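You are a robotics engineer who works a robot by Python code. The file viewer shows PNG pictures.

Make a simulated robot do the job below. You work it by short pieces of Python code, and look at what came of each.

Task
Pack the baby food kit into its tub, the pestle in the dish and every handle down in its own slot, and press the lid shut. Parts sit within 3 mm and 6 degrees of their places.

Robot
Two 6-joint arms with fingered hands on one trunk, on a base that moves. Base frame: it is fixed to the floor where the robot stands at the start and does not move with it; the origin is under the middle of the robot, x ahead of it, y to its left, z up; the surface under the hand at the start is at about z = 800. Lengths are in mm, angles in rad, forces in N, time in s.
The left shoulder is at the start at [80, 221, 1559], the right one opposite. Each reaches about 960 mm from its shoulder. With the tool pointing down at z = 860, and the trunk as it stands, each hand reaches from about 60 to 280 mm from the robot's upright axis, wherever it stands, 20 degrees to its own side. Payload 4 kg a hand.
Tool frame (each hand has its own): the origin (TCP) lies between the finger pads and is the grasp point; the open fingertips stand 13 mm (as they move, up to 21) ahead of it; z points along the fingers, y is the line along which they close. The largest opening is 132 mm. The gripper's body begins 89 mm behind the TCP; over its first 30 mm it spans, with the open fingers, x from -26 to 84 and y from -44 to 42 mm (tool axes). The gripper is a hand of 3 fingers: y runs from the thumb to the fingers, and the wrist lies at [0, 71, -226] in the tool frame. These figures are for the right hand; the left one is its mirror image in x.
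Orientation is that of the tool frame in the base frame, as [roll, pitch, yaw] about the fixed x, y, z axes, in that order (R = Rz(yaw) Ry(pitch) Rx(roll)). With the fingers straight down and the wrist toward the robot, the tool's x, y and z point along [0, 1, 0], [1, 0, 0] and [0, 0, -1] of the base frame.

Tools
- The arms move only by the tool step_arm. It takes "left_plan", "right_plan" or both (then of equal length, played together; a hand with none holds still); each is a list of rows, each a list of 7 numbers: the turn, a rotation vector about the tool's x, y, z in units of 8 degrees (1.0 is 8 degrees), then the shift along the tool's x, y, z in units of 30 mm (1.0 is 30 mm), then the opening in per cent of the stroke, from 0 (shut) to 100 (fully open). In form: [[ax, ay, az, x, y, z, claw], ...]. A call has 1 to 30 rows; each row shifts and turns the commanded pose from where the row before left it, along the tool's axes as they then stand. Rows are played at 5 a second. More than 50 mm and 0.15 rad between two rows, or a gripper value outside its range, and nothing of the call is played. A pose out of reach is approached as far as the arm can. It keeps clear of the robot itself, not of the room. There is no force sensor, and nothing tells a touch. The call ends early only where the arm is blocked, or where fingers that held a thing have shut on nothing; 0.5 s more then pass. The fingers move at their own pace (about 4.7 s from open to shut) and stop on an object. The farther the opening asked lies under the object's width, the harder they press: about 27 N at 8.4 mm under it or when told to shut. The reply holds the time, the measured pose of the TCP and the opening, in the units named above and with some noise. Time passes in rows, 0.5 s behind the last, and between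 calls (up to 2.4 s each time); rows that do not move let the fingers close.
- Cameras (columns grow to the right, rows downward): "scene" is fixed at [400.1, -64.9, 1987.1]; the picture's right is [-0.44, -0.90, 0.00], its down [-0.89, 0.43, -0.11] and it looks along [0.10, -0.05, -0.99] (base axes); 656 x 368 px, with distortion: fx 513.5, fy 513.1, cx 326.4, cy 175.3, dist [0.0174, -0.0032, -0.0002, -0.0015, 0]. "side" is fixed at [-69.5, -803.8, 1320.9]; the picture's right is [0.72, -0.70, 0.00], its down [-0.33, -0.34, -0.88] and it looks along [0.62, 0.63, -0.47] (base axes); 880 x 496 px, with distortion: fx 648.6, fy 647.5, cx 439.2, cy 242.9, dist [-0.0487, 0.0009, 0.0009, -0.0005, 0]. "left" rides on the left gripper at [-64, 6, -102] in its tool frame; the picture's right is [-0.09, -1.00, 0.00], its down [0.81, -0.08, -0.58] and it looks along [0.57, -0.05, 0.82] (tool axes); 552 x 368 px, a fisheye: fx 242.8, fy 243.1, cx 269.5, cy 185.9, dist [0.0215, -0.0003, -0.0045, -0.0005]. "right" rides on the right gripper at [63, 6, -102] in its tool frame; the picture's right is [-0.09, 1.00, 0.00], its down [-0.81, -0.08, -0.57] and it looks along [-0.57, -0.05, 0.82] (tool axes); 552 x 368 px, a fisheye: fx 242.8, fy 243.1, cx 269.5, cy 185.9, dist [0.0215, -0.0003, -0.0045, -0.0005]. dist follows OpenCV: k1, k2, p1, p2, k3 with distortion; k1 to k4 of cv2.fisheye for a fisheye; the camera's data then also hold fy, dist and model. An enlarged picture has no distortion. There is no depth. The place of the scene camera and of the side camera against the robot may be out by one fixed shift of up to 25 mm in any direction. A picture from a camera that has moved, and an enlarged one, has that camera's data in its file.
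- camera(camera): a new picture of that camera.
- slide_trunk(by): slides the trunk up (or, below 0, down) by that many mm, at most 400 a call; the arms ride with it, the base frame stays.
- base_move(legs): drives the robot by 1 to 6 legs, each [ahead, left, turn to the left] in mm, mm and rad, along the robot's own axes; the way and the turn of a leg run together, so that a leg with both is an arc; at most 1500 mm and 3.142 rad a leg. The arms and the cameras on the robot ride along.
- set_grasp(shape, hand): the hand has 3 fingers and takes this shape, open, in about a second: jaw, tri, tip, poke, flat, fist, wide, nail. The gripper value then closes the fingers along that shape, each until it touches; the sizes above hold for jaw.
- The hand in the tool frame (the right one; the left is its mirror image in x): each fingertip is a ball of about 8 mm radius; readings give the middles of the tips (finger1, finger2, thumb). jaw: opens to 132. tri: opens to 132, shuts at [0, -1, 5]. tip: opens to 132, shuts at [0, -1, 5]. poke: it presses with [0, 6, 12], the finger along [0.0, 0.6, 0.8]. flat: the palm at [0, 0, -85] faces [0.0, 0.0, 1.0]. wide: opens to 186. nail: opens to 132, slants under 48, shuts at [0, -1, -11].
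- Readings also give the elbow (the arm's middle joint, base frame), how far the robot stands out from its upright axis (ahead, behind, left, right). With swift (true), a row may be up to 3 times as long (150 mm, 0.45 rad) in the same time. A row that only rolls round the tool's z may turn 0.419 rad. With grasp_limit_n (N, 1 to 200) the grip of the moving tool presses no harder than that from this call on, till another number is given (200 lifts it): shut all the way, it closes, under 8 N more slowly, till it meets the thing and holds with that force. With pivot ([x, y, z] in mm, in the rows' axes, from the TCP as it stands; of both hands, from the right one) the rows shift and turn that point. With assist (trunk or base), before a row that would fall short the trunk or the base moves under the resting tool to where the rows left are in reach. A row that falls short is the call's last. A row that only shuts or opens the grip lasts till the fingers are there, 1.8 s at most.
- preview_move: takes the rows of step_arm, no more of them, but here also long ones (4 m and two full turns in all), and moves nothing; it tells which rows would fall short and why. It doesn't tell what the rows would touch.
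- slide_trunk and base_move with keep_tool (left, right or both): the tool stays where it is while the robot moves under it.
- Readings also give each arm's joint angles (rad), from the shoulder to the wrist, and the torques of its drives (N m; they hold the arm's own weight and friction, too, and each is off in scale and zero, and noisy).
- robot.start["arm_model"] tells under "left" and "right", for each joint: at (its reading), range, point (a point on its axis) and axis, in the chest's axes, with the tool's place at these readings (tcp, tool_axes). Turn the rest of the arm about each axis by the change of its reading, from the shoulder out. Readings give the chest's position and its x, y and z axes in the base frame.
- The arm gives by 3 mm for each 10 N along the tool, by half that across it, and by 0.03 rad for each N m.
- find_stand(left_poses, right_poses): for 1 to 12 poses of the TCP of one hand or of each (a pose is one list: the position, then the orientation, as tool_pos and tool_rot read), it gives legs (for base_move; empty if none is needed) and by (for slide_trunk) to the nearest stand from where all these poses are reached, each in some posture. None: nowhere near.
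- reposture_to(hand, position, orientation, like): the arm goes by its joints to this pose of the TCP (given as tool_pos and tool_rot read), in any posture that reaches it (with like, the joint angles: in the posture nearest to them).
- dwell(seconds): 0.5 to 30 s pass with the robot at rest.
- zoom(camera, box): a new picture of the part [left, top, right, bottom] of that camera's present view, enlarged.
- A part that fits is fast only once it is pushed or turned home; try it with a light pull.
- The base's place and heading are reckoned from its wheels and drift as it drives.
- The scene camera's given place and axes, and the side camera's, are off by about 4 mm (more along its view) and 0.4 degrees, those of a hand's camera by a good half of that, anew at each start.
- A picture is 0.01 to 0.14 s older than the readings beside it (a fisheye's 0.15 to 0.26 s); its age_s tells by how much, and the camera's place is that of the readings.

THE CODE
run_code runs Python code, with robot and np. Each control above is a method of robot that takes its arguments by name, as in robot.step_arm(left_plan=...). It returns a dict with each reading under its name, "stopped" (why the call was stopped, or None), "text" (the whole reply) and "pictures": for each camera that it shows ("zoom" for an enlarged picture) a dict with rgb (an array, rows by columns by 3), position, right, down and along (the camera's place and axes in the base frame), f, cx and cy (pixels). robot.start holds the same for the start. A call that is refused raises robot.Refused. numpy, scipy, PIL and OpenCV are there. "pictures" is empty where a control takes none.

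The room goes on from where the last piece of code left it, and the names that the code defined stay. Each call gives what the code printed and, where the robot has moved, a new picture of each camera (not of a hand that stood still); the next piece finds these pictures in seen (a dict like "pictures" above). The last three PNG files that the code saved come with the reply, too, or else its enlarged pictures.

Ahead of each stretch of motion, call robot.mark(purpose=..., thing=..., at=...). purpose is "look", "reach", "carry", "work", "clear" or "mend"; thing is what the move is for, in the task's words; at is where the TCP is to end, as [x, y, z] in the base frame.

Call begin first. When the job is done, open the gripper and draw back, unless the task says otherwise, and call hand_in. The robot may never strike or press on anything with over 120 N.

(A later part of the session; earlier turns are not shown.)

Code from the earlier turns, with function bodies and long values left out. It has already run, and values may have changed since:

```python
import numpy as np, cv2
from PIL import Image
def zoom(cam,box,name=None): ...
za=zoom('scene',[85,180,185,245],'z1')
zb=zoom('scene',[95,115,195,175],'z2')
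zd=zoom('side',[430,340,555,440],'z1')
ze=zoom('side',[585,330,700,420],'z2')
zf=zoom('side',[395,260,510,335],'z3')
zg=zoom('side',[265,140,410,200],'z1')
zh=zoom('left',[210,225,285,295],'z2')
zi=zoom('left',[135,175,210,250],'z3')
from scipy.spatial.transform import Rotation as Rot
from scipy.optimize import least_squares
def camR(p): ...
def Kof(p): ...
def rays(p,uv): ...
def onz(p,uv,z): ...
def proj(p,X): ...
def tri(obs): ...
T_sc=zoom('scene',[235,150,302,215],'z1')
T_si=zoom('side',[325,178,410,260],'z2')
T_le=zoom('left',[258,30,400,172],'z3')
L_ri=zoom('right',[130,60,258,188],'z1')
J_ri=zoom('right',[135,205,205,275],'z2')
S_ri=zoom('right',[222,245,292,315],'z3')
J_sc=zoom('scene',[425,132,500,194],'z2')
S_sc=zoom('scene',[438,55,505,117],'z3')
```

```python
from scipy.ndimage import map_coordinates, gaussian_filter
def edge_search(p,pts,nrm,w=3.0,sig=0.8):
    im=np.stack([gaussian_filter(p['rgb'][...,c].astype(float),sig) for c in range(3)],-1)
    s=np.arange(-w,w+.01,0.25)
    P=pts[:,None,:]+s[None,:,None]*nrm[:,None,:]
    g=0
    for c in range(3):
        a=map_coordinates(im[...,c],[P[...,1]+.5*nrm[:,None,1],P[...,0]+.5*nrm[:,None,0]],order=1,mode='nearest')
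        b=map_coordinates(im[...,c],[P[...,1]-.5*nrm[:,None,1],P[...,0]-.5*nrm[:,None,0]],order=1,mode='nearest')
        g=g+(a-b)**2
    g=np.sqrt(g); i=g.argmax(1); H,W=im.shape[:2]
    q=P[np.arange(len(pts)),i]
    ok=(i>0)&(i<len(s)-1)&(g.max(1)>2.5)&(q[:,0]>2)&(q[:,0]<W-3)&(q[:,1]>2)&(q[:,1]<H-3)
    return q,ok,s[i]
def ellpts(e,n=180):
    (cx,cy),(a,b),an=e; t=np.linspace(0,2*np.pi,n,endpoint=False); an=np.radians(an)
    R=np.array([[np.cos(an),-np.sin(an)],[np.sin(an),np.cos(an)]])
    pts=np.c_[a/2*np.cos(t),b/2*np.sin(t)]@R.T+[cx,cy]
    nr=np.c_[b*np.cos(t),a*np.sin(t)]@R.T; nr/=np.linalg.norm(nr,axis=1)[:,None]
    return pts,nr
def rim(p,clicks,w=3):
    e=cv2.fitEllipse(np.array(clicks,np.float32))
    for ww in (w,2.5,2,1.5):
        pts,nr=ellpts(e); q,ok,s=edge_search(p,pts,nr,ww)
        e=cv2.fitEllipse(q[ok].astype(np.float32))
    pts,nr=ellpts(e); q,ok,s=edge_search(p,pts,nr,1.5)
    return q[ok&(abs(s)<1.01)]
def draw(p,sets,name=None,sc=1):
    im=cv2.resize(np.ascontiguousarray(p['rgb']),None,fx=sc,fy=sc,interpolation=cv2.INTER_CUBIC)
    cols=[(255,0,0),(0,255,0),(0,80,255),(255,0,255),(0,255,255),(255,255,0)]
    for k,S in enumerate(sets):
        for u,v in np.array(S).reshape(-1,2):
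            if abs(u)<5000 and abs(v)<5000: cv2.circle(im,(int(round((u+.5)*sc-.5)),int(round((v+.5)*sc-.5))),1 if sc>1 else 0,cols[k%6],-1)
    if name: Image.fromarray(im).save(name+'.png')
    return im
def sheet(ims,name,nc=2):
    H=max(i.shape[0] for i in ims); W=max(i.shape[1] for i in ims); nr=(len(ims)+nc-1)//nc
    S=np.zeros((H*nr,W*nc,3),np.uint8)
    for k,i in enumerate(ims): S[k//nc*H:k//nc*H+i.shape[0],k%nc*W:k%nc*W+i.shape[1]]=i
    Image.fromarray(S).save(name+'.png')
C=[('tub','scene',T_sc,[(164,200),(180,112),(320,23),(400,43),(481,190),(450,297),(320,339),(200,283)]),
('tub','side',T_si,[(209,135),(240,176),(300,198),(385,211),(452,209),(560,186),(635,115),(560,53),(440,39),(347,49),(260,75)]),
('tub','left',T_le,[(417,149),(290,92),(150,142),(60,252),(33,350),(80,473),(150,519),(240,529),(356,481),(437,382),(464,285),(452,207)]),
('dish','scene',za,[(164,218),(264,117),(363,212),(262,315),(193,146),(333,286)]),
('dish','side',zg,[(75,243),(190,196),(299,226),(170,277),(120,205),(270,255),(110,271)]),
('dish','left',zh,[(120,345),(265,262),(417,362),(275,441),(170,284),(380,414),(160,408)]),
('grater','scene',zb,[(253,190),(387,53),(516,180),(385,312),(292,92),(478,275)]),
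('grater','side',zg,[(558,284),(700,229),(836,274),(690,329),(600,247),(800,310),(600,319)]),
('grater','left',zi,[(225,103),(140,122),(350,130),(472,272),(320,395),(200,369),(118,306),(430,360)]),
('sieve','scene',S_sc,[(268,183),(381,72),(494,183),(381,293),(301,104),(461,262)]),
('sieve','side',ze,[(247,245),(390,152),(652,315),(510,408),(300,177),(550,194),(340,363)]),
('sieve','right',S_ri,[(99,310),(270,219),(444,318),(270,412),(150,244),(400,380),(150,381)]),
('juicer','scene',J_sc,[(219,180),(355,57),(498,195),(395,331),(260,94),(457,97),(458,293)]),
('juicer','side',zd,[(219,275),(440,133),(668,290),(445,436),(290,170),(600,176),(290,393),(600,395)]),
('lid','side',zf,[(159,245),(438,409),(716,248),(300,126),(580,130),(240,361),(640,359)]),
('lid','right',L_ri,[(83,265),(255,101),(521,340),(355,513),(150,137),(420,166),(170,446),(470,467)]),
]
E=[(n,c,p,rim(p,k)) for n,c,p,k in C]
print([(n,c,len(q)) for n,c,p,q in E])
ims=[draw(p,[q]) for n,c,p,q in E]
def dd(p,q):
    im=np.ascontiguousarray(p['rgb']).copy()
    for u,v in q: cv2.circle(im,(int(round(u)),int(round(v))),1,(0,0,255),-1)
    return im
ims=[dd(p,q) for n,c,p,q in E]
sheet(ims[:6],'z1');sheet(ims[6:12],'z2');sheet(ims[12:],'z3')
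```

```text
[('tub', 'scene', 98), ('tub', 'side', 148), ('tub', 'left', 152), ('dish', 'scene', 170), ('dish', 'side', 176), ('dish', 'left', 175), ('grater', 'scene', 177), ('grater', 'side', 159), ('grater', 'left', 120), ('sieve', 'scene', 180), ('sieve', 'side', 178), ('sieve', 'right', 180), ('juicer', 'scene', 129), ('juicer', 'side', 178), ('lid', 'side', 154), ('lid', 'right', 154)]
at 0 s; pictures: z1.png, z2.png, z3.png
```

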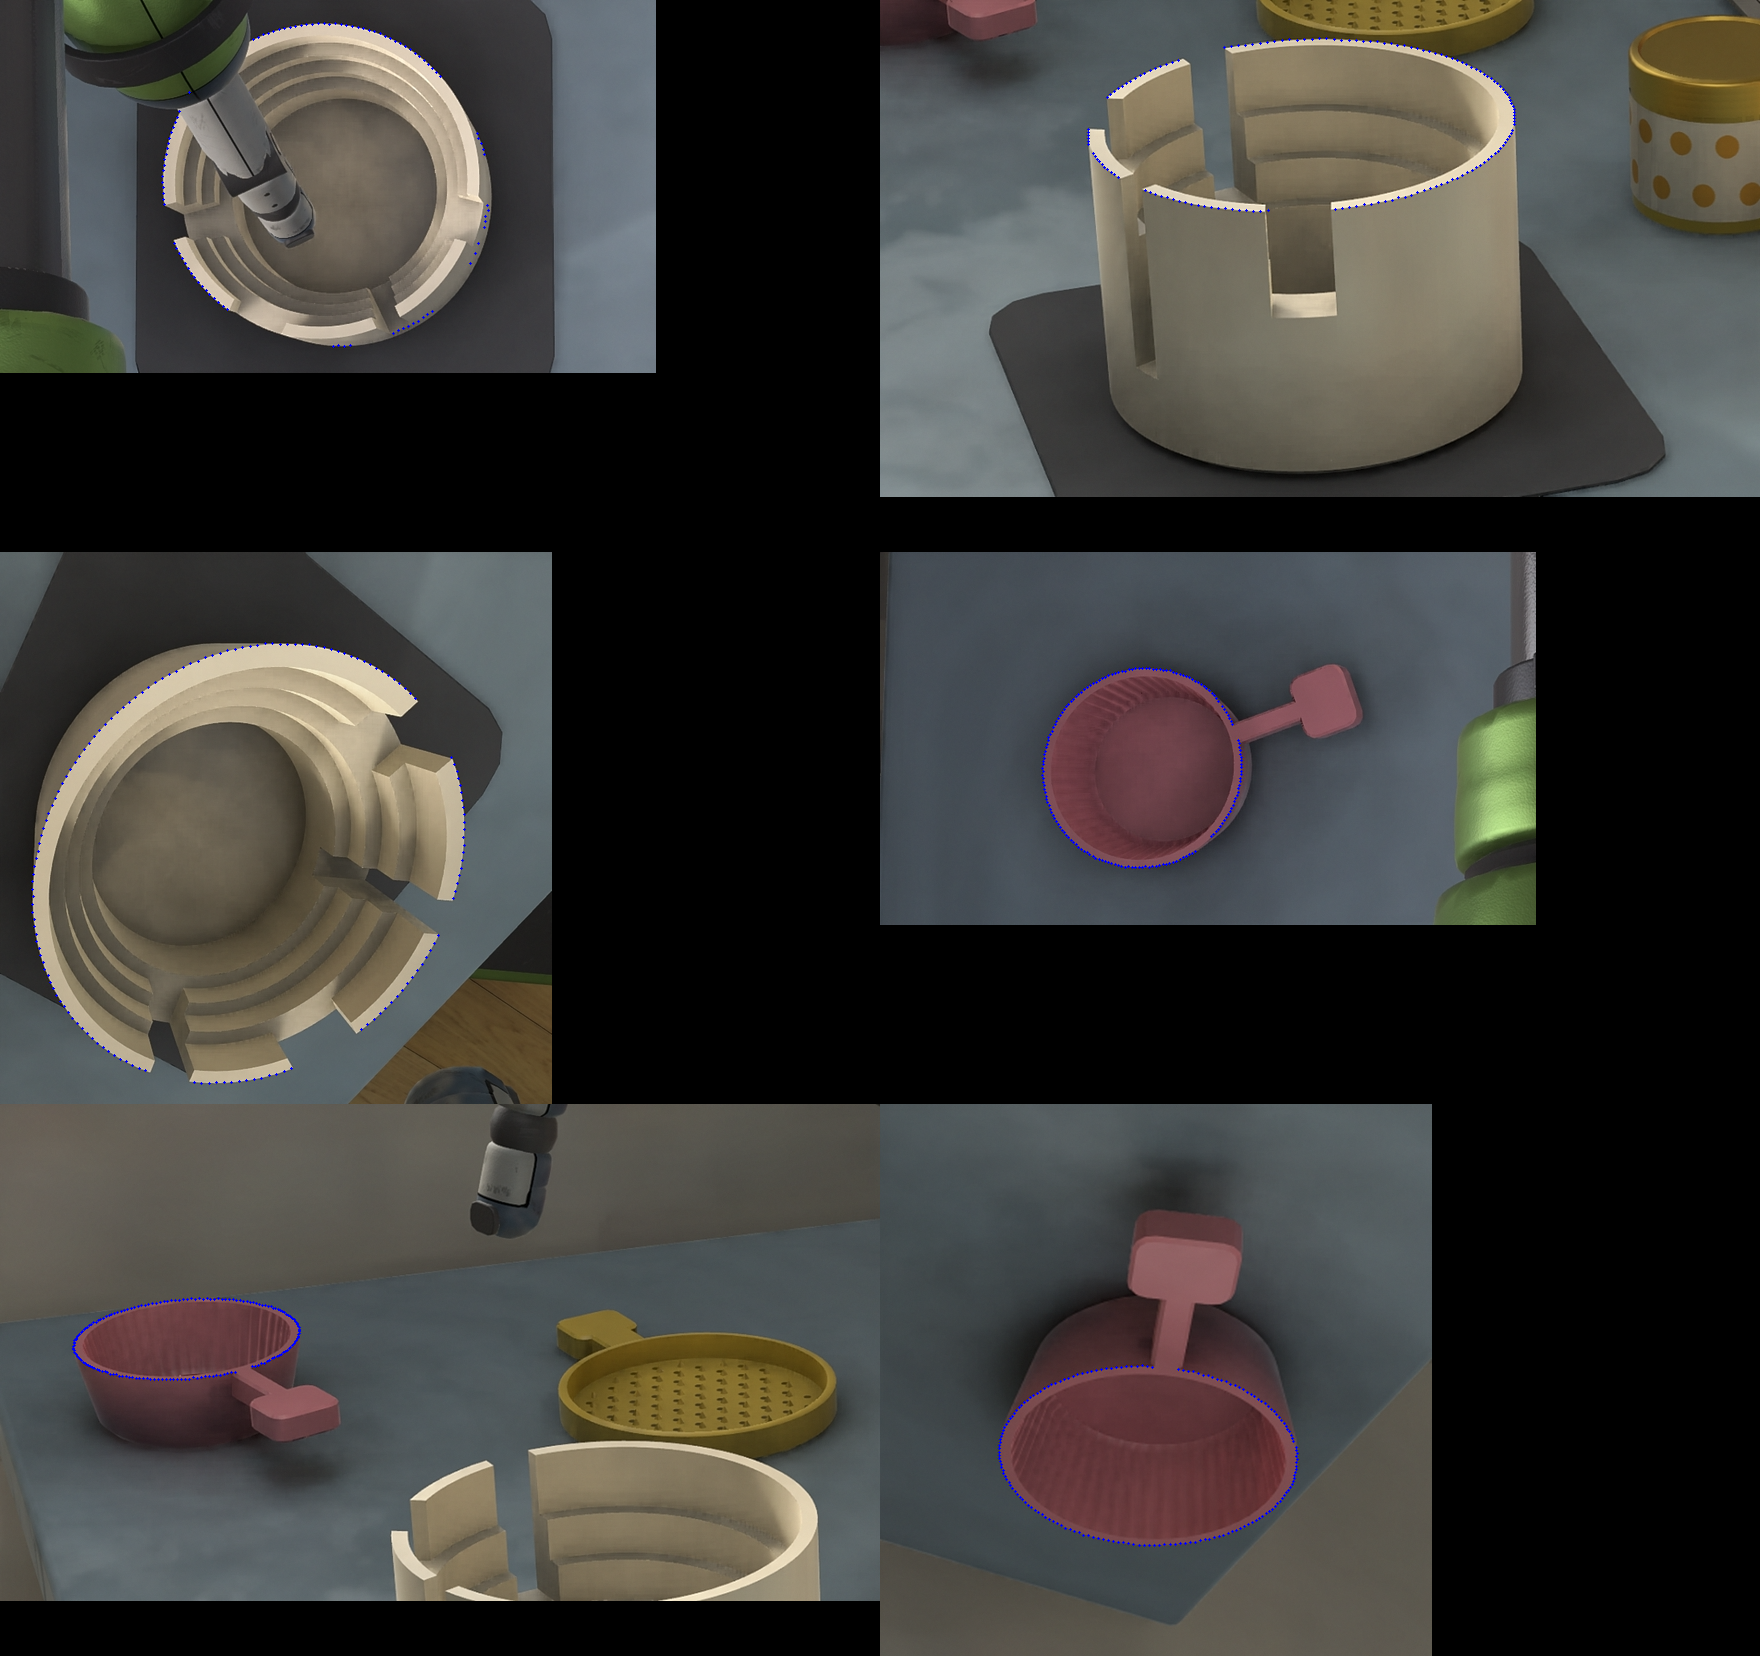

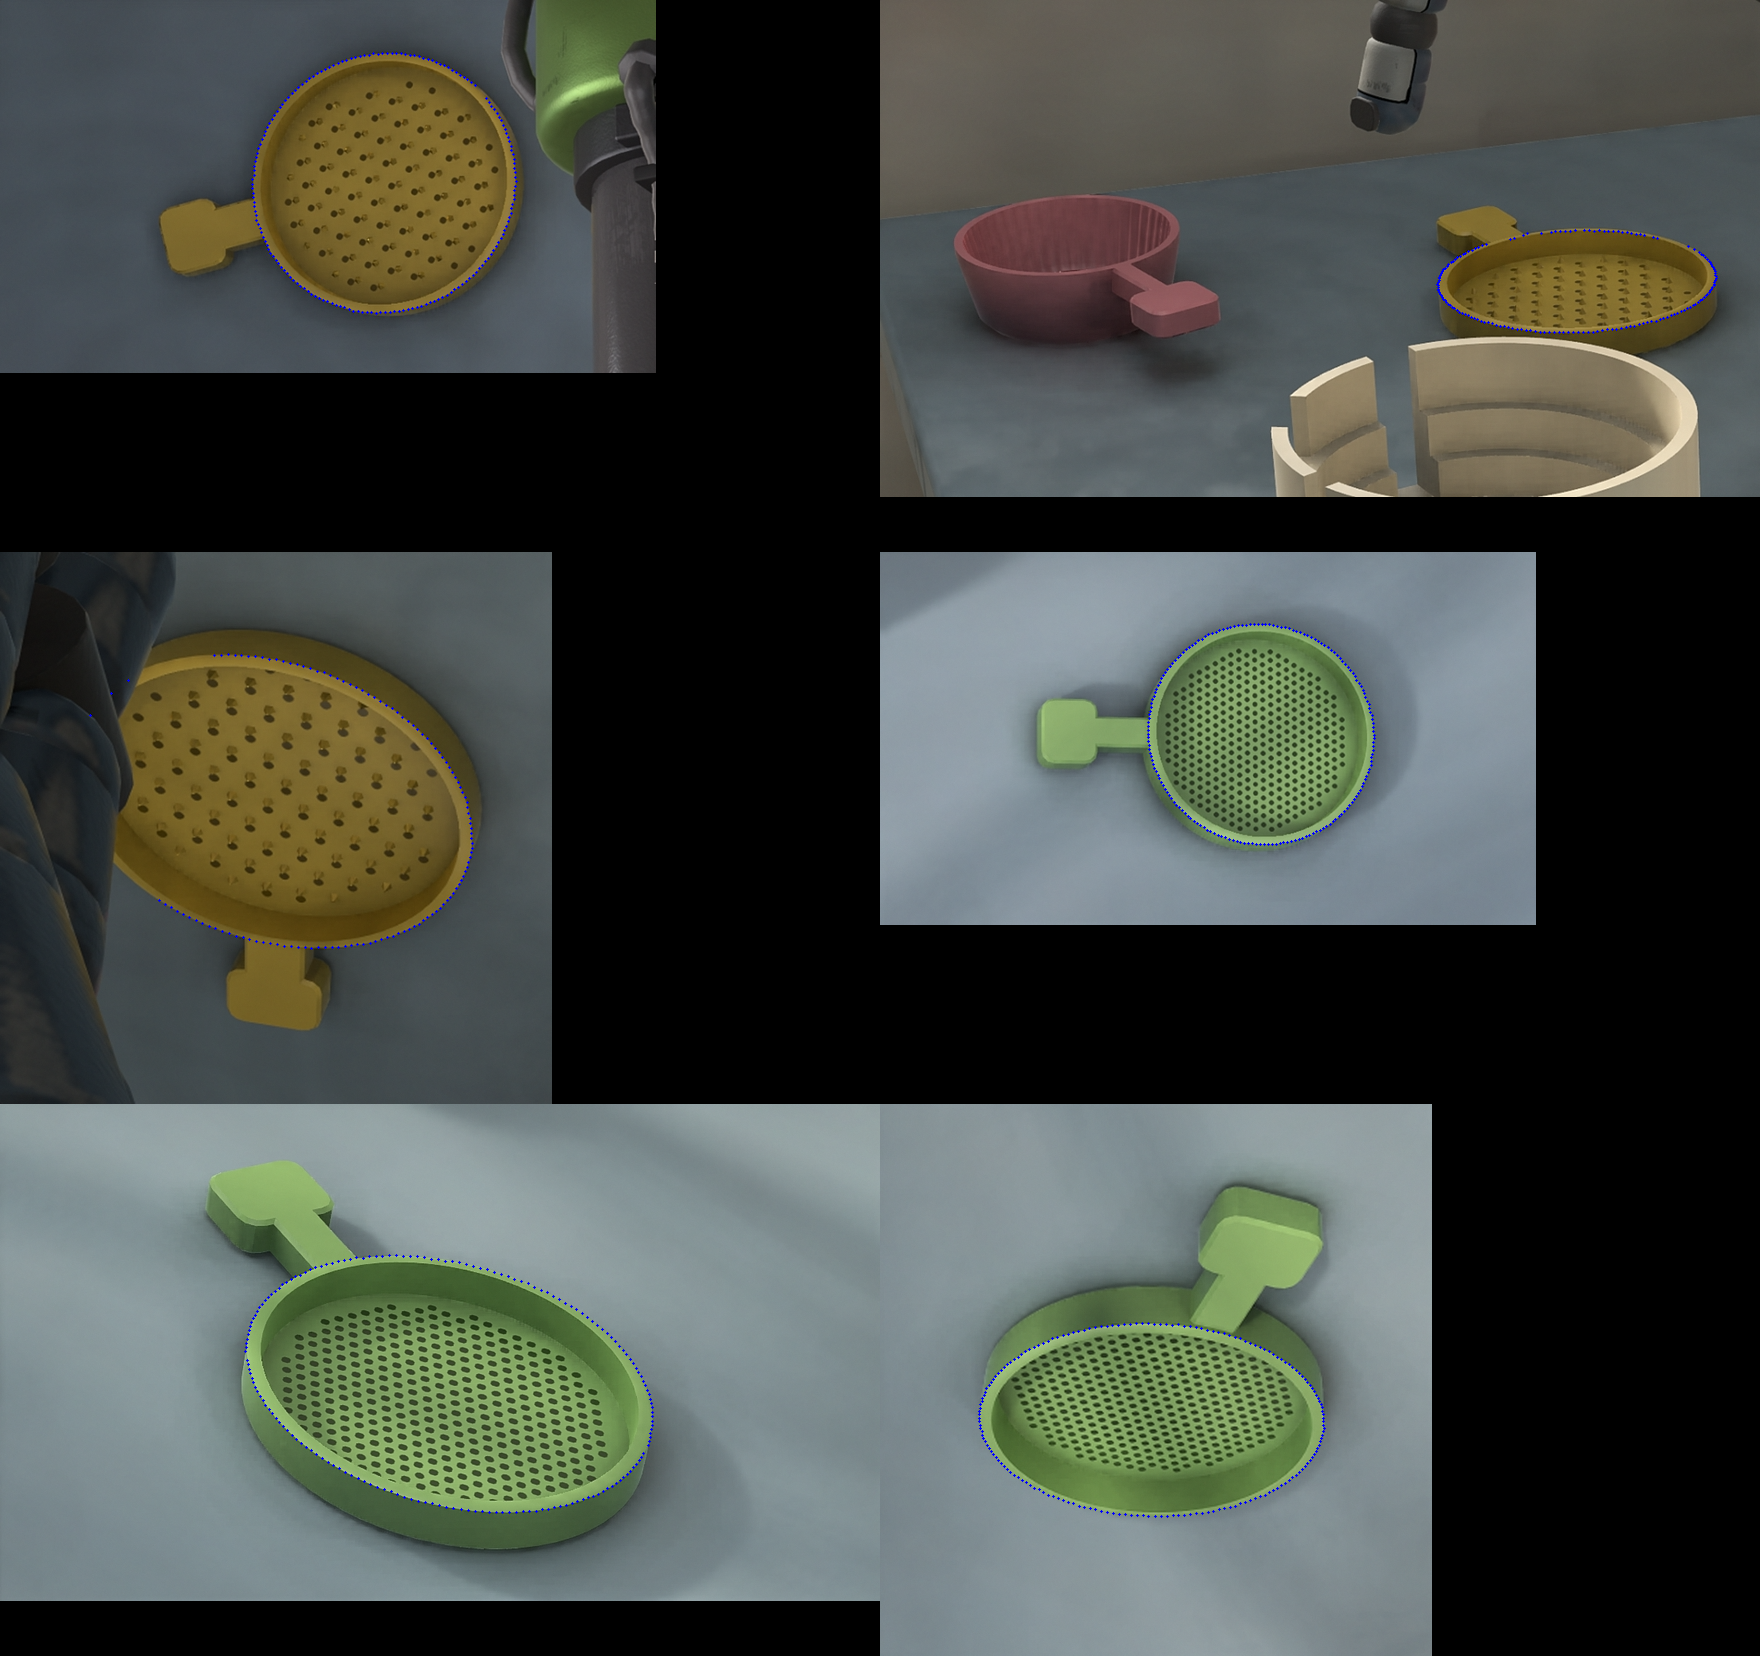

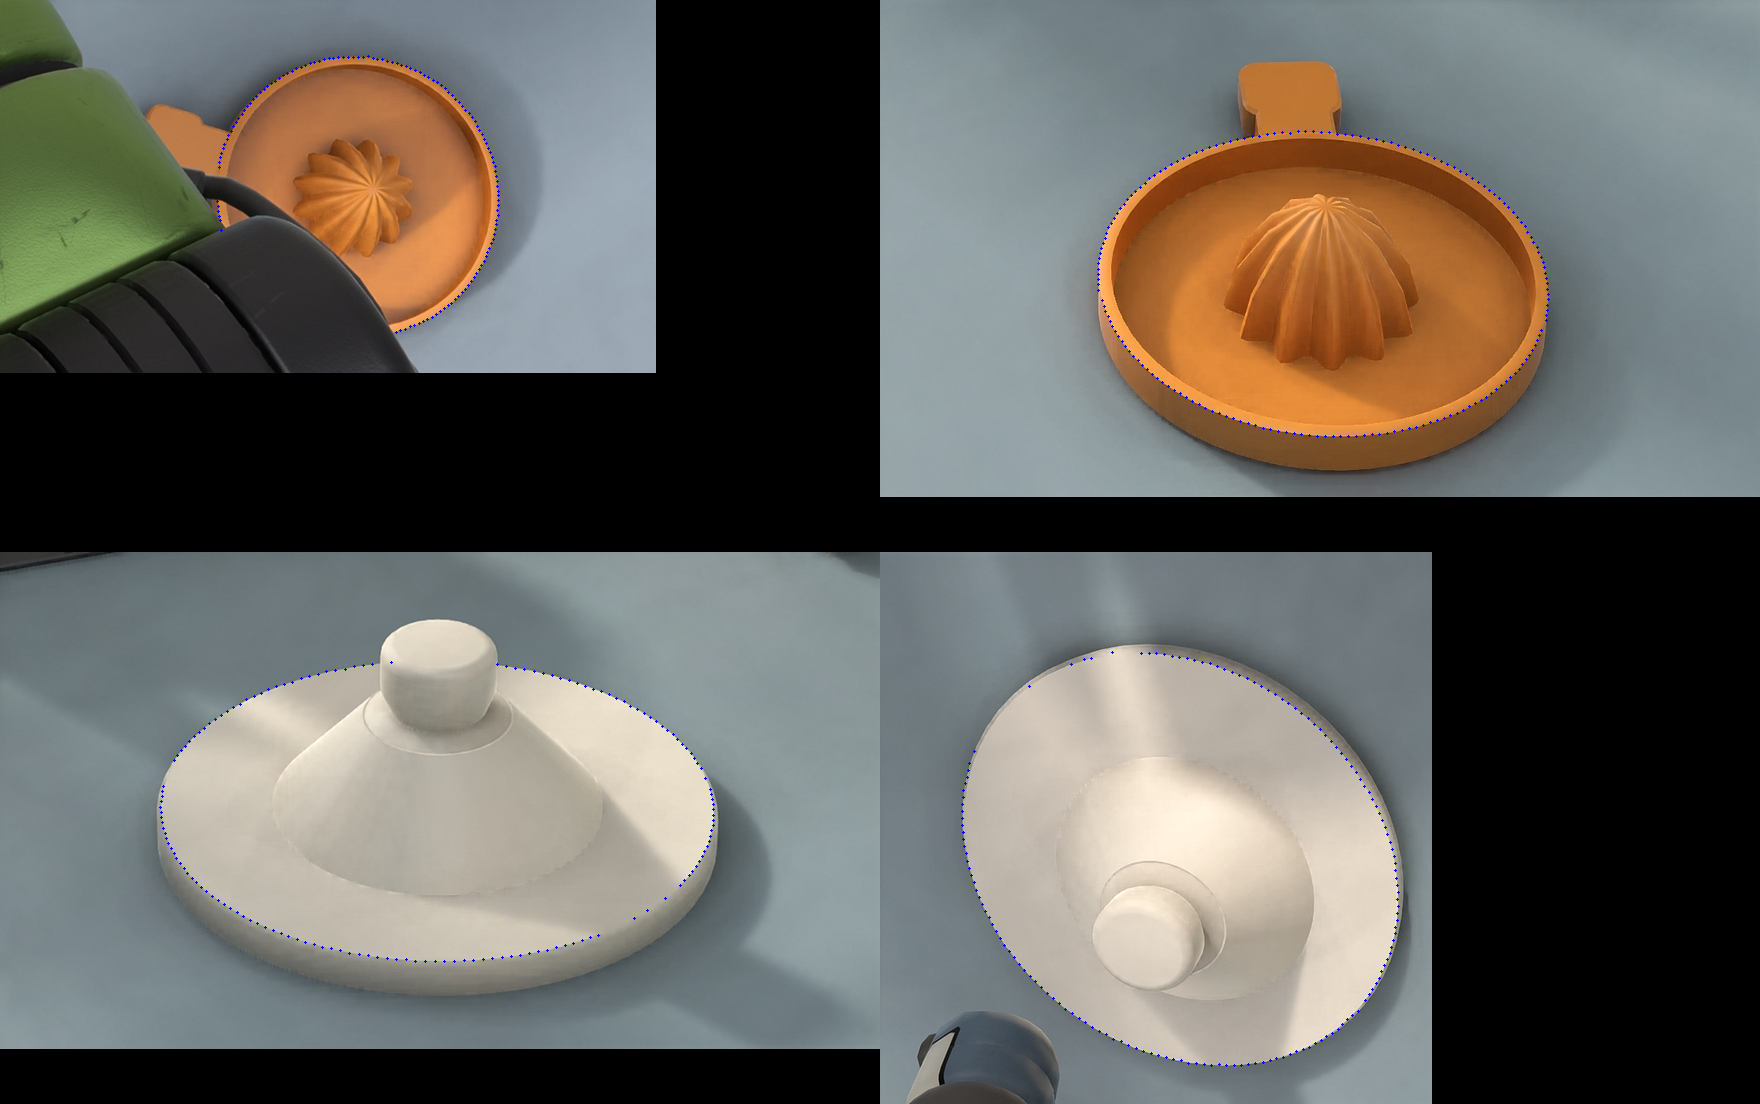

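```python
q=E[0][3]; q=q[(q[:,0]<240)|((q[:,1]<70))]; q=np.r_[q,[(481,197),(475,241),(402,318),(376,329),(281,333),(320,338.5)]]
E[0]=(E[0][0],E[0][1],E[0][2],q)
CAMS=['scene','side','left','right']
CORR={c:np.zeros(6) for c in CAMS}
def fix(p,c,corr=None):
    k=(corr or CORR)[c]; R=camR(p); q=dict(p)
    q['position']=np.array(p['position'],float)+R@k[:3]
    R2=R@Rot.from_rotvec(k[3:]).as_matrix()
    q['right'],q['down'],q['along']=R2.T
    return q
PT=[ # named points
[('scene',T_sc,(481,197)),('side',T_si,(452,209)),('left',T_le,(417.5,149))],
[('scene',T_sc,(475,241)),('side',T_si,(385.5,211)),('left',T_le,(452,207))],
[('scene',T_sc,(164,205)),('side',T_si,(346,48)),('left',T_le,(150,519.5))],
[('scene',T_sc,(174,241)),('side',T_si,(304,59)),('left',T_le,(190,529.5))],
[('scene',T_sc,(402,318)),('side',T_si,(263,189)),('left',T_le,(452.5,348))],
[('scene',T_sc,(376,329)),('side',T_si,(240,177.5)),('left',T_le,(438,382.5))],
[('scene',T_sc,(281,333)),('side',T_si,(209,129)),('left',T_le,(356.5,481))],
[('scene',J_sc,(372,190)),('side',zd,(445,202))],
]
names=['tub','dish','grater','sieve','juicer','lid']
c0={'tub':[543,-5,875,56],'dish':[620,335,825,39],'grater':[752,210,805,49],'sieve':[528,-543,805,44],'juicer':[377,-434,805,52],'lid':[495,-250,805,58]}
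def unpack(x):
    S=x[:3]; corr={}
    for i,c in enumerate(CAMS):
        k=x[3+6*i:9+6*i].copy()
        if i<2: k[:3]+=camR(robot.start['pictures'][c]).T@S
        corr[c]=k
    cir={n:x[27+4*i:31+4*i] for i,n in enumerate(names)}
    P=x[27+4*len(names):].reshape(-1,3)
    return S,corr,cir,P
def cres(p,q,c):
    X=onz(p,q,c[2]).reshape(-1,3); d=X[:,:2]-c[:2]; r=np.linalg.norm(d,axis=1); n=d/r[:,None]
    dr=rays(p,q); t=np.c_[-n[:,1],n[:,0],np.zeros(len(n))]
    m=np.cross(dr,t); m/=np.linalg.norm(m,axis=1)[:,None]
    return (r-c[3])*np.abs((m[:,:2]*n).sum(1))
def res(x):
    S,corr,cir,P=unpack(x); r=[S/15]
    for i,c in enumerate(CAMS):
        k=x[3+6*i:9+6*i]; s=1 if i<2 else .55
        r+= [k[:3]/(np.array([2.5,2.5,4])*s),k[3:]/(0.0045*s)]
    for n,c,p,q in E:
        e=cres(fix(p,c,corr),q,cir[n]); e=np.sign(e)*np.sqrt(np.log1p((e/.4)**2))*.4
        r.append(e/0.12/np.sqrt(len(q)/6))
    for X,obs in zip(P,PT):
        for c,p,uv in obs:
            pp=fix(p,c,corr); r.append((proj(pp,X)[0]-uv)*np.linalg.norm(X-pp['position'])/p['f']/0.35)
    return np.concatenate(r)
x0=np.r_[np.zeros(27),np.concatenate([c0[n] for n in names]),np.concatenate([tri([(p,uv) for c,p,uv in o])[0] for o in PT])]
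def res_l(x):
    S,corr,cir,P=unpack(x); r=[S/15]
    for i,c in enumerate(CAMS):
        k=x[3+6*i:9+6*i]; s=1 if i<2 else .55
        r+= [k[:3]/(np.array([2.5,2.5,4])*s),k[3:]/(0.0045*s)]
    for n,c,p,q in E:
        r.append(cres(fix(p,c,corr),q,cir[n])/0.15/np.sqrt(len(q)/6))
    for X,obs in zip(P,PT):
        for c,p,uv in obs:
            pp=fix(p,c,corr); r.append((proj(pp,X)[0]-uv)*np.linalg.norm(X-pp['position'])/p['f']/0.35)
    return np.concatenate(r)
s=least_squares(res_l,x0,x_scale='jac'); s=least_squares(res,s.x,x_scale='jac')
S,CORR,CIR,P=unpack(s.x); xba=s.x
cov=np.linalg.inv(s.jac.T@s.jac); sd=np.sqrt(np.diag(cov))
print(s.cost,S)
for i,c in enumerate(CAMS): print(c,s.x[3+6*i:6+6*i],np.round(np.degrees(s.x[6+6*i:9+6*i]),2).tolist())
for i,n in enumerate(names): print(n,CIR[n],sd[27+4*i:31+4*i])
print(P)
for n,c,p,q in E:
    e=cres(fix(p,c),q,CIR[n]); print(n,c,round(e.mean(),2),round(e.std(),2))
```

```text
81.28295077539994 [-3.5 -8.9  8.9]
scene [ 0.3 -0.9  4. ] [-0.3, -0.07, -0.43]
side [-1.  -1.4 -2.7] [0.2, 0.23, 0.02]
left [-0.5  0.2 -3.1] [0.04, 0.08, 0.26]
right [-0.6 -1.1  1.6] [-0.13, 0.09, -0.13]
tub [543.5  -2.3 885.2  59.9] [1.1 1.2 1.5 0.2]
dish [615.2 327.  830.   39. ] [1.3 2.1 1.7 0.2]
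grater [744.1 202.7 812.6  49.1] [1.3 1.7 1.8 0.2]
sieve [ 544.6 -544.9  811.2   44.2] [1.2 2.1 1.7 0.2]
juicer [ 390.2 -432.2  811.    54.2] [1.4 1.7 1.7 0.2]
lid [ 512.6 -243.1  807.9   62.4] [1.1 1.2 1.7 0.3]
[[ 512.3  -53.7  885.2]
 [ 498.6  -42.9  885.2]
 [ 560.5   55.   885.2]
 [ 546.7   57.3  885.2]
 [ 483.8   -7.8  885.2]
 [ 483.9    2.5  885.2]
 [ 497.4   35.3  885.3]
 [ 390.  -431.7  833.1]]
tub scene 0.05 0.34
tub side -0.05 0.09
tub left 0.03 0.09
dish scene 0.01 0.13
dish side 0.05 0.09
dish left -0.03 0.06
grater scene -0.03 0.09
grater side -0.04 0.21
grater left 0.01 0.17
sieve scene -0.04 0.1
sieve side 0.04 0.07
sieve right 0.01 0.06
juicer scene -0.0 0.11
juicer side 0.01 0.07
lid side -0.01 0.08
lid right 0.03 0.14
at 0 s; pictures: none, as the robot has not moved
```

```python
def F(p,c): return fix(p,c)
tub=CIR['tub']
def polar(X,c): X=np.array(X); d=X[...,:2]-c[:2]; return np.linalg.norm(d,axis=-1).round(1),np.degrees(np.arctan2(d[...,1],d[...,0])).round(1)
tl=F(T_le,'left')
for nm,a,b in [('A',(417.5,149),(452,207)),('B',(452.5,348),(438,382.5)),('C',(356.5,481),(292.5,516.5)),('D',(190,529.5),(150,519.5)),
   ('Ai',(401,164),(437,221.5)),('Bi',(438,346.5),(423,381)),('Ci',(350.5,471),(286.5,506)),('Di',(193,518.5),(154.5,508))]:
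    A,B=onz(tl,[a,b],tub[2]); print(nm,np.linalg.norm(A-B).round(1),polar((A+B)/2,tub),polar(A,tub),polar(B,tub))
def oncyl(p,uv,c,r,near=True):
    d=rays(p,uv)[0]; o=p['position']; a=d[:2]@d[:2]; b=2*d[:2]@(o[:2]-c[:2]); cc=(o[:2]-c[:2])@(o[:2]-c[:2])-r*r
    t=(-b+(-1 if near else 1)*np.sqrt(max(b*b-4*a*cc,0)))/2/a; return o+t*d
ts=F(T_si,'side')
print('A bottom',oncyl(ts,(425,318),tub,60),'B bottom',oncyl(ts,(268,373),tub,60),'tub bottom',oncyl(ts,(430,471),tub,60))
print('ledges',oncyl(ts,(440,104),tub,55.5,False),oncyl(ts,(440,111),tub,50.5,False),oncyl(ts,(440,151),tub,50.5,False),oncyl(ts,(440,158),tub,45.5,False))
print('juicer bottom',oncyl(F(zd,'side'),(445,470),CIR['juicer'],54.2),'sieve',oncyl(F(ze,'side'),(500,445),CIR['sieve'],44.2),'lid',oncyl(F(zf,'side'),(438,443),CIR['lid'],63))
def ortho(p,c,z,half=100,s=4):
    u=np.arange(-half,half,1/s); U,V=np.meshgrid(u,u)
    X=np.stack([c[0]-V,c[1]-U,np.full_like(U,z)],-1).reshape(-1,3)
    uv=proj(p,X).reshape(len(u),len(u),2).astype(np.float32)
    return cv2.remap(np.ascontiguousarray(p['rgb']),uv[...,0],uv[...,1],cv2.INTER_CUBIC)
def ortho2(p,c,z,ang,xr=(20,110),yr=(-25,25),s=8,grid=True):
    a=np.radians(ang); e1=np.array([np.cos(a),np.sin(a),0]); e2=np.array([-np.sin(a),np.cos(a),0])
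    U,V=np.meshgrid(np.arange(xr[0],xr[1],1/s),np.arange(yr[1],yr[0],-1/s))
    X=np.array([c[0],c[1],z])+U[...,None]*e1+V[...,None]*e2
    uv=proj(p,X.reshape(-1,3)).reshape(*U.shape,2).astype(np.float32)
    im=cv2.remap(np.ascontiguousarray(p['rgb']),uv[...,0],uv[...,1],cv2.INTER_CUBIC)
    if grid:
        for x in range(int(np.ceil(xr[0]/5)*5),xr[1],5):
            for y in range(int(np.ceil(yr[0]/5)*5),yr[1]+1,5):
                cv2.circle(im,(int((x-xr[0])*s),int((yr[1]-y)*s)),1,(255,255,255) if (x%10 or y%10) else ((255,0,0) if y==0 else (0,0,255)),-1)
    return im
ims=[]
for n,obs in [('dish',[('scene',za,(443,148)),('side',zg,(295,297)),('left',zh,(304,166))]),('grater',[('scene',zb,(192,235)),('side',zg,(596,218)),('left',zi,(274,448))]),
  ('sieve',[('scene',S_sc,(188,180)),('side',ze,(270,87)),('right',S_ri,(381,148))]),('juicer',[('side',zd,(410,87)),('right',J_ri,(299,150))])]:
    X,e=tri([(F(p,c),uv) for c,p,uv in obs]); print(n,X,e,polar(X,CIR[n]))
    for c,p,uv in [obs[0],obs[-1]]: ims.append(ortho2(F(p,c),CIR[n],X[2],polar(X,CIR[n])[1]))
sheet(ims,'z1')
```

```text
A 17.9 (np.float64(59.3), np.float64(-129.8)) (np.float64(60.0), np.float64(-121.2)) (np.float64(60.0), np.float64(-138.4))
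B 10.0 (np.float64(59.7), np.float64(-179.7)) (np.float64(60.0), np.float64(-174.9)) (np.float64(59.8), np.float64(175.5))
C 22.0 (np.float64(58.9), np.float64(130.3)) (np.float64(59.9), np.float64(140.9)) (np.float64(60.0), np.float64(119.8))
D 14.2 (np.float64(59.3), np.float64(80.4)) (np.float64(59.8), np.float64(87.2)) (np.float64(59.6), np.float64(73.6))
Ai 18.3 (np.float64(54.9), np.float64(-130.0)) (np.float64(55.6), np.float64(-120.5)) (np.float64(55.7), np.float64(-139.4))
Bi 10.0 (np.float64(55.3), np.float64(-179.6)) (np.float64(55.7), np.float64(-174.4)) (np.float64(55.3), np.float64(175.2))
Ci 21.7 (np.float64(54.3), np.float64(130.2)) (np.float64(55.4), np.float64(141.5)) (np.float64(55.3), np.float64(118.9))
Di 13.6 (np.float64(55.0), np.float64(80.1)) (np.float64(55.6), np.float64(87.2)) (np.float64(55.2), np.float64(73.1))
A bottom [505.4 -48.6 853.2] B bottom [483.6  -4.2 827.7] tub bottom [504.6 -47.9 805.7]
ledges [581.4  38.2 866.2] [578.3  34.3 866.1] [577.8  34.8 853.2] [574.7  30.9 853.2]
juicer bottom [ 350.3 -468.8  800.5] sieve [ 514.2 -576.9  800.7] lid [ 467.9 -287.6  799.4]
dish [609.1 252.3 829.4] [0.1, 0.1, 0.2] (np.float64(74.9), np.float64(-94.7))
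grater [756.5 275.3 812.1] [0.2, 0.3, 0.4] (np.float64(73.7), np.float64(80.3))
sieve [ 578.3 -477.8  809.6] [0.5, 0.1, 0.4] (np.float64(75.1), np.float64(63.3))
juicer [ 440.7 -376.5  809.1] [0.2, 0.2] (np.float64(75.2), np.float64(47.9))
at 0 s; pictures: z1.png
```

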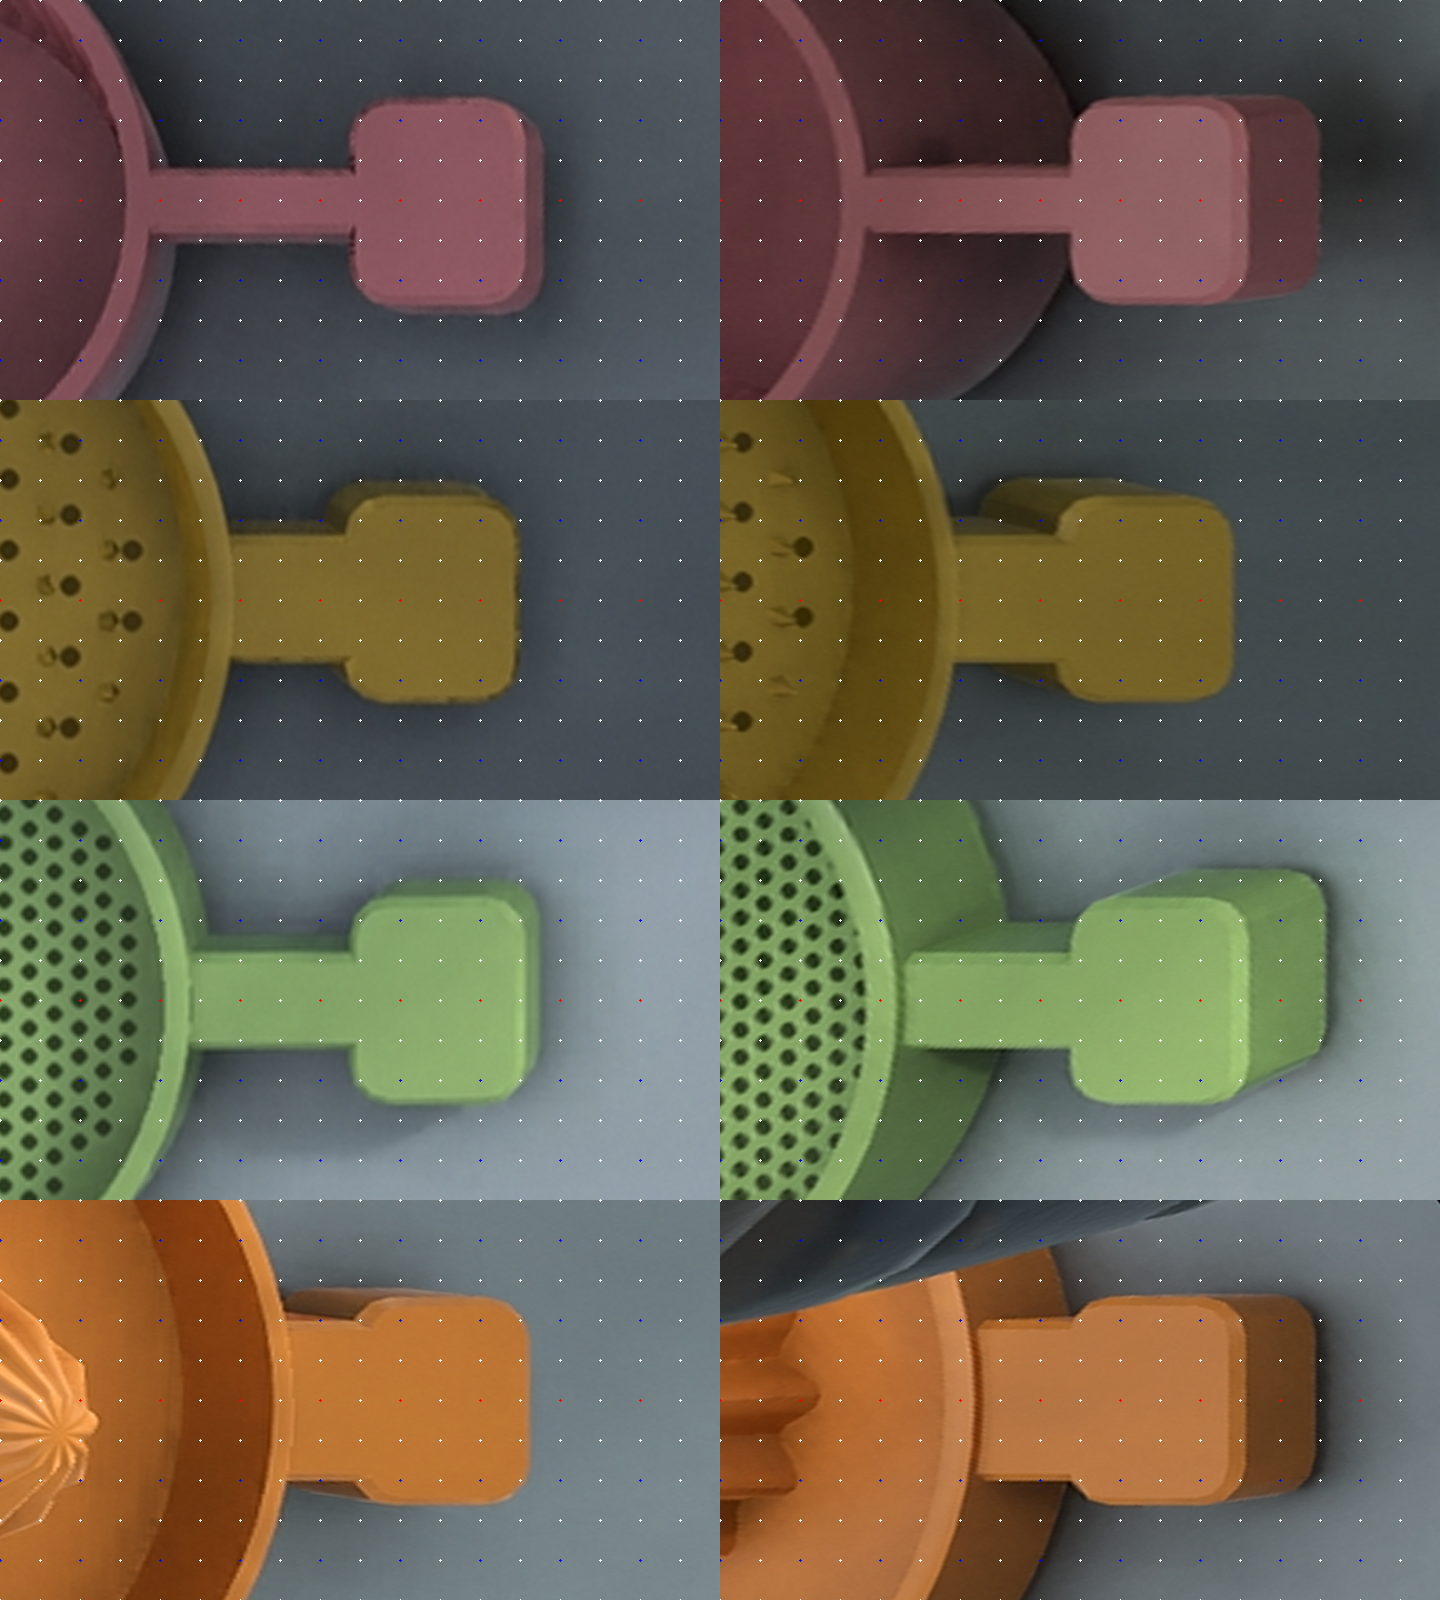

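```python
sc0=F(robot.start['pictures']['scene'],'scene'); si0=F(robot.start['pictures']['side'],'side')
print('table edge',onz(sc0,[(77,246),(300,244),(650,240),(84,6)],800))
print('sign bottom',onz(sc0,[(155,97),(328,96)],800),onz(si0,[(511,258),(432,170),(607,241)],800))
print('base',onz(sc0,[(325,277),(277,320),(375,260),(440,355)],250))
print('jars',tri([(sc0,(392,62)),(si0,(590,266))]),onz(si0,(433,187),848))
P_sc=zoom('scene',[85,12,150,72],'z1')
Z=zoom('side',[410,50,630,270],'z2')
Z=zoom('left',[400,0,552,220],'z3')
```

```text
table edge [[ 606.7  458.1  800. ]
 [ 391.2   -3.8  800. ]
 [  54.9 -733.5  800. ]
 [1127.3  222.2  800. ]]
sign bottom [[ 850.7  158.7  800. ]
 [ 677.9 -211.6  800. ]] [[ 680.9 -217.   800. ]
 [ 866.5  168.   800. ]
 [ 851.2 -296.4  800. ]]
base [[ 253.3   -0.2  250. ]
 [ 195.1  203.2  250. ]
 [ 232.  -175.6  250. ]
 [-136.8 -233.4  250. ]]
jars (array([ 674.9, -372.2,  850.5]), [0.2, 0.2]) [721.2  14.  848. ]
at 0 s; pictures: z1.png, z2.png, z3.png
```

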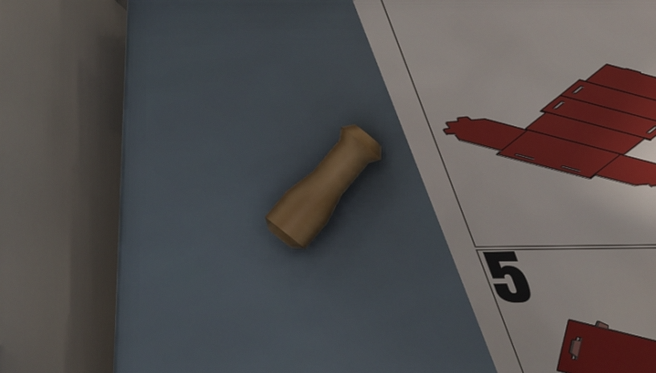

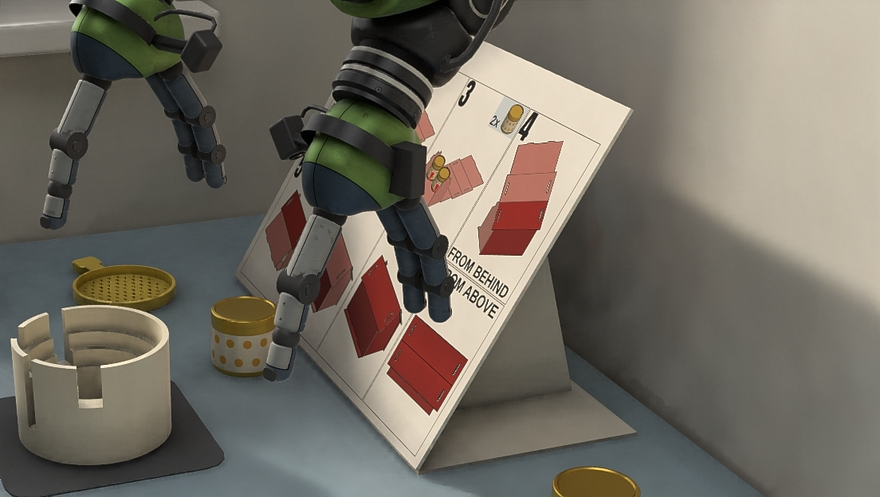

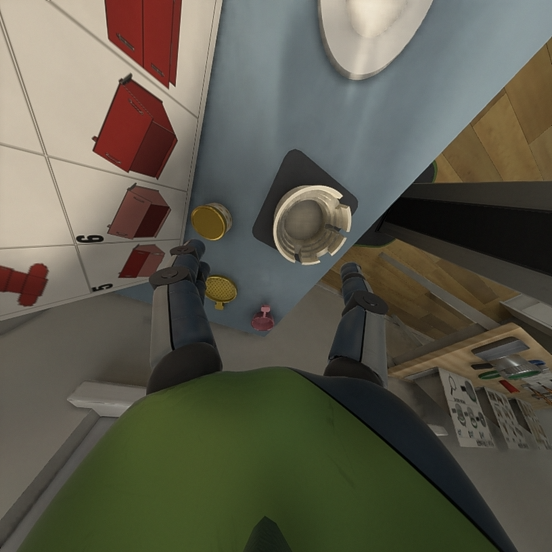

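```python
TA=np.radians(-25.0); ev=np.array([np.cos(TA),np.sin(TA),0]); eu=np.array([-np.sin(TA),np.cos(TA),0])
def uvz(X): X=np.array(X); return np.stack([X@eu,X@ev,X[...,2]],-1)
def onplane(p,uv,n,d):
    r=rays(p,uv); o=p['position']; return np.squeeze(o+r*((d-o@n)/(r@n))[:,None])
print(uvz(onz(sc0,[(77,246),(300,244),(650,240),(84,6),(155,97),(328,96)],800)))
ur=onz(si0,(511,258),800)@eu
print('sign top',uvz(onplane(si0,(604,98),eu,ur)))
print('table back',uvz(onz(si0,[(580,205),(879,436)],800)))
ps=F(P_sc,'scene')
PE=onz(ps,[(266,219),(302,248),(351,124),(381,149)],810); print(PE,uvz(PE))
W1=zoom('scene',[0,0,200,130],'z1')
W2=zoom('left',[0,230,130,368],'z2')
W3=zoom('side',[100,0,480,215],'z3')
```

```text
[[ 671.6  356.2  800. ]
 [ 161.9  356.1  800. ]
 [-641.6  359.7  800. ]
 [ 677.8  927.7  800. ]
 [ 503.4  704.   800. ]
 [  94.7  703.8  800. ]]
sign top [  91.1  855.1 1061.7]
table back [[ 242.8  930.7  800. ]
 [-431.6  930.9  800. ]]
[[1004.7  209.3  810. ]
 [ 988.3  201.3  810. ]
 [1025.2  165.3  810. ]
 [1011.2  158.9  810. ]] [[614.2 822.1 810. ]
 [600.1 810.6 810. ]
 [583.1 859.3 810. ]
 [571.3 849.3 810. ]]
at 0 s; pictures: z1.png, z2.png, z3.png
```

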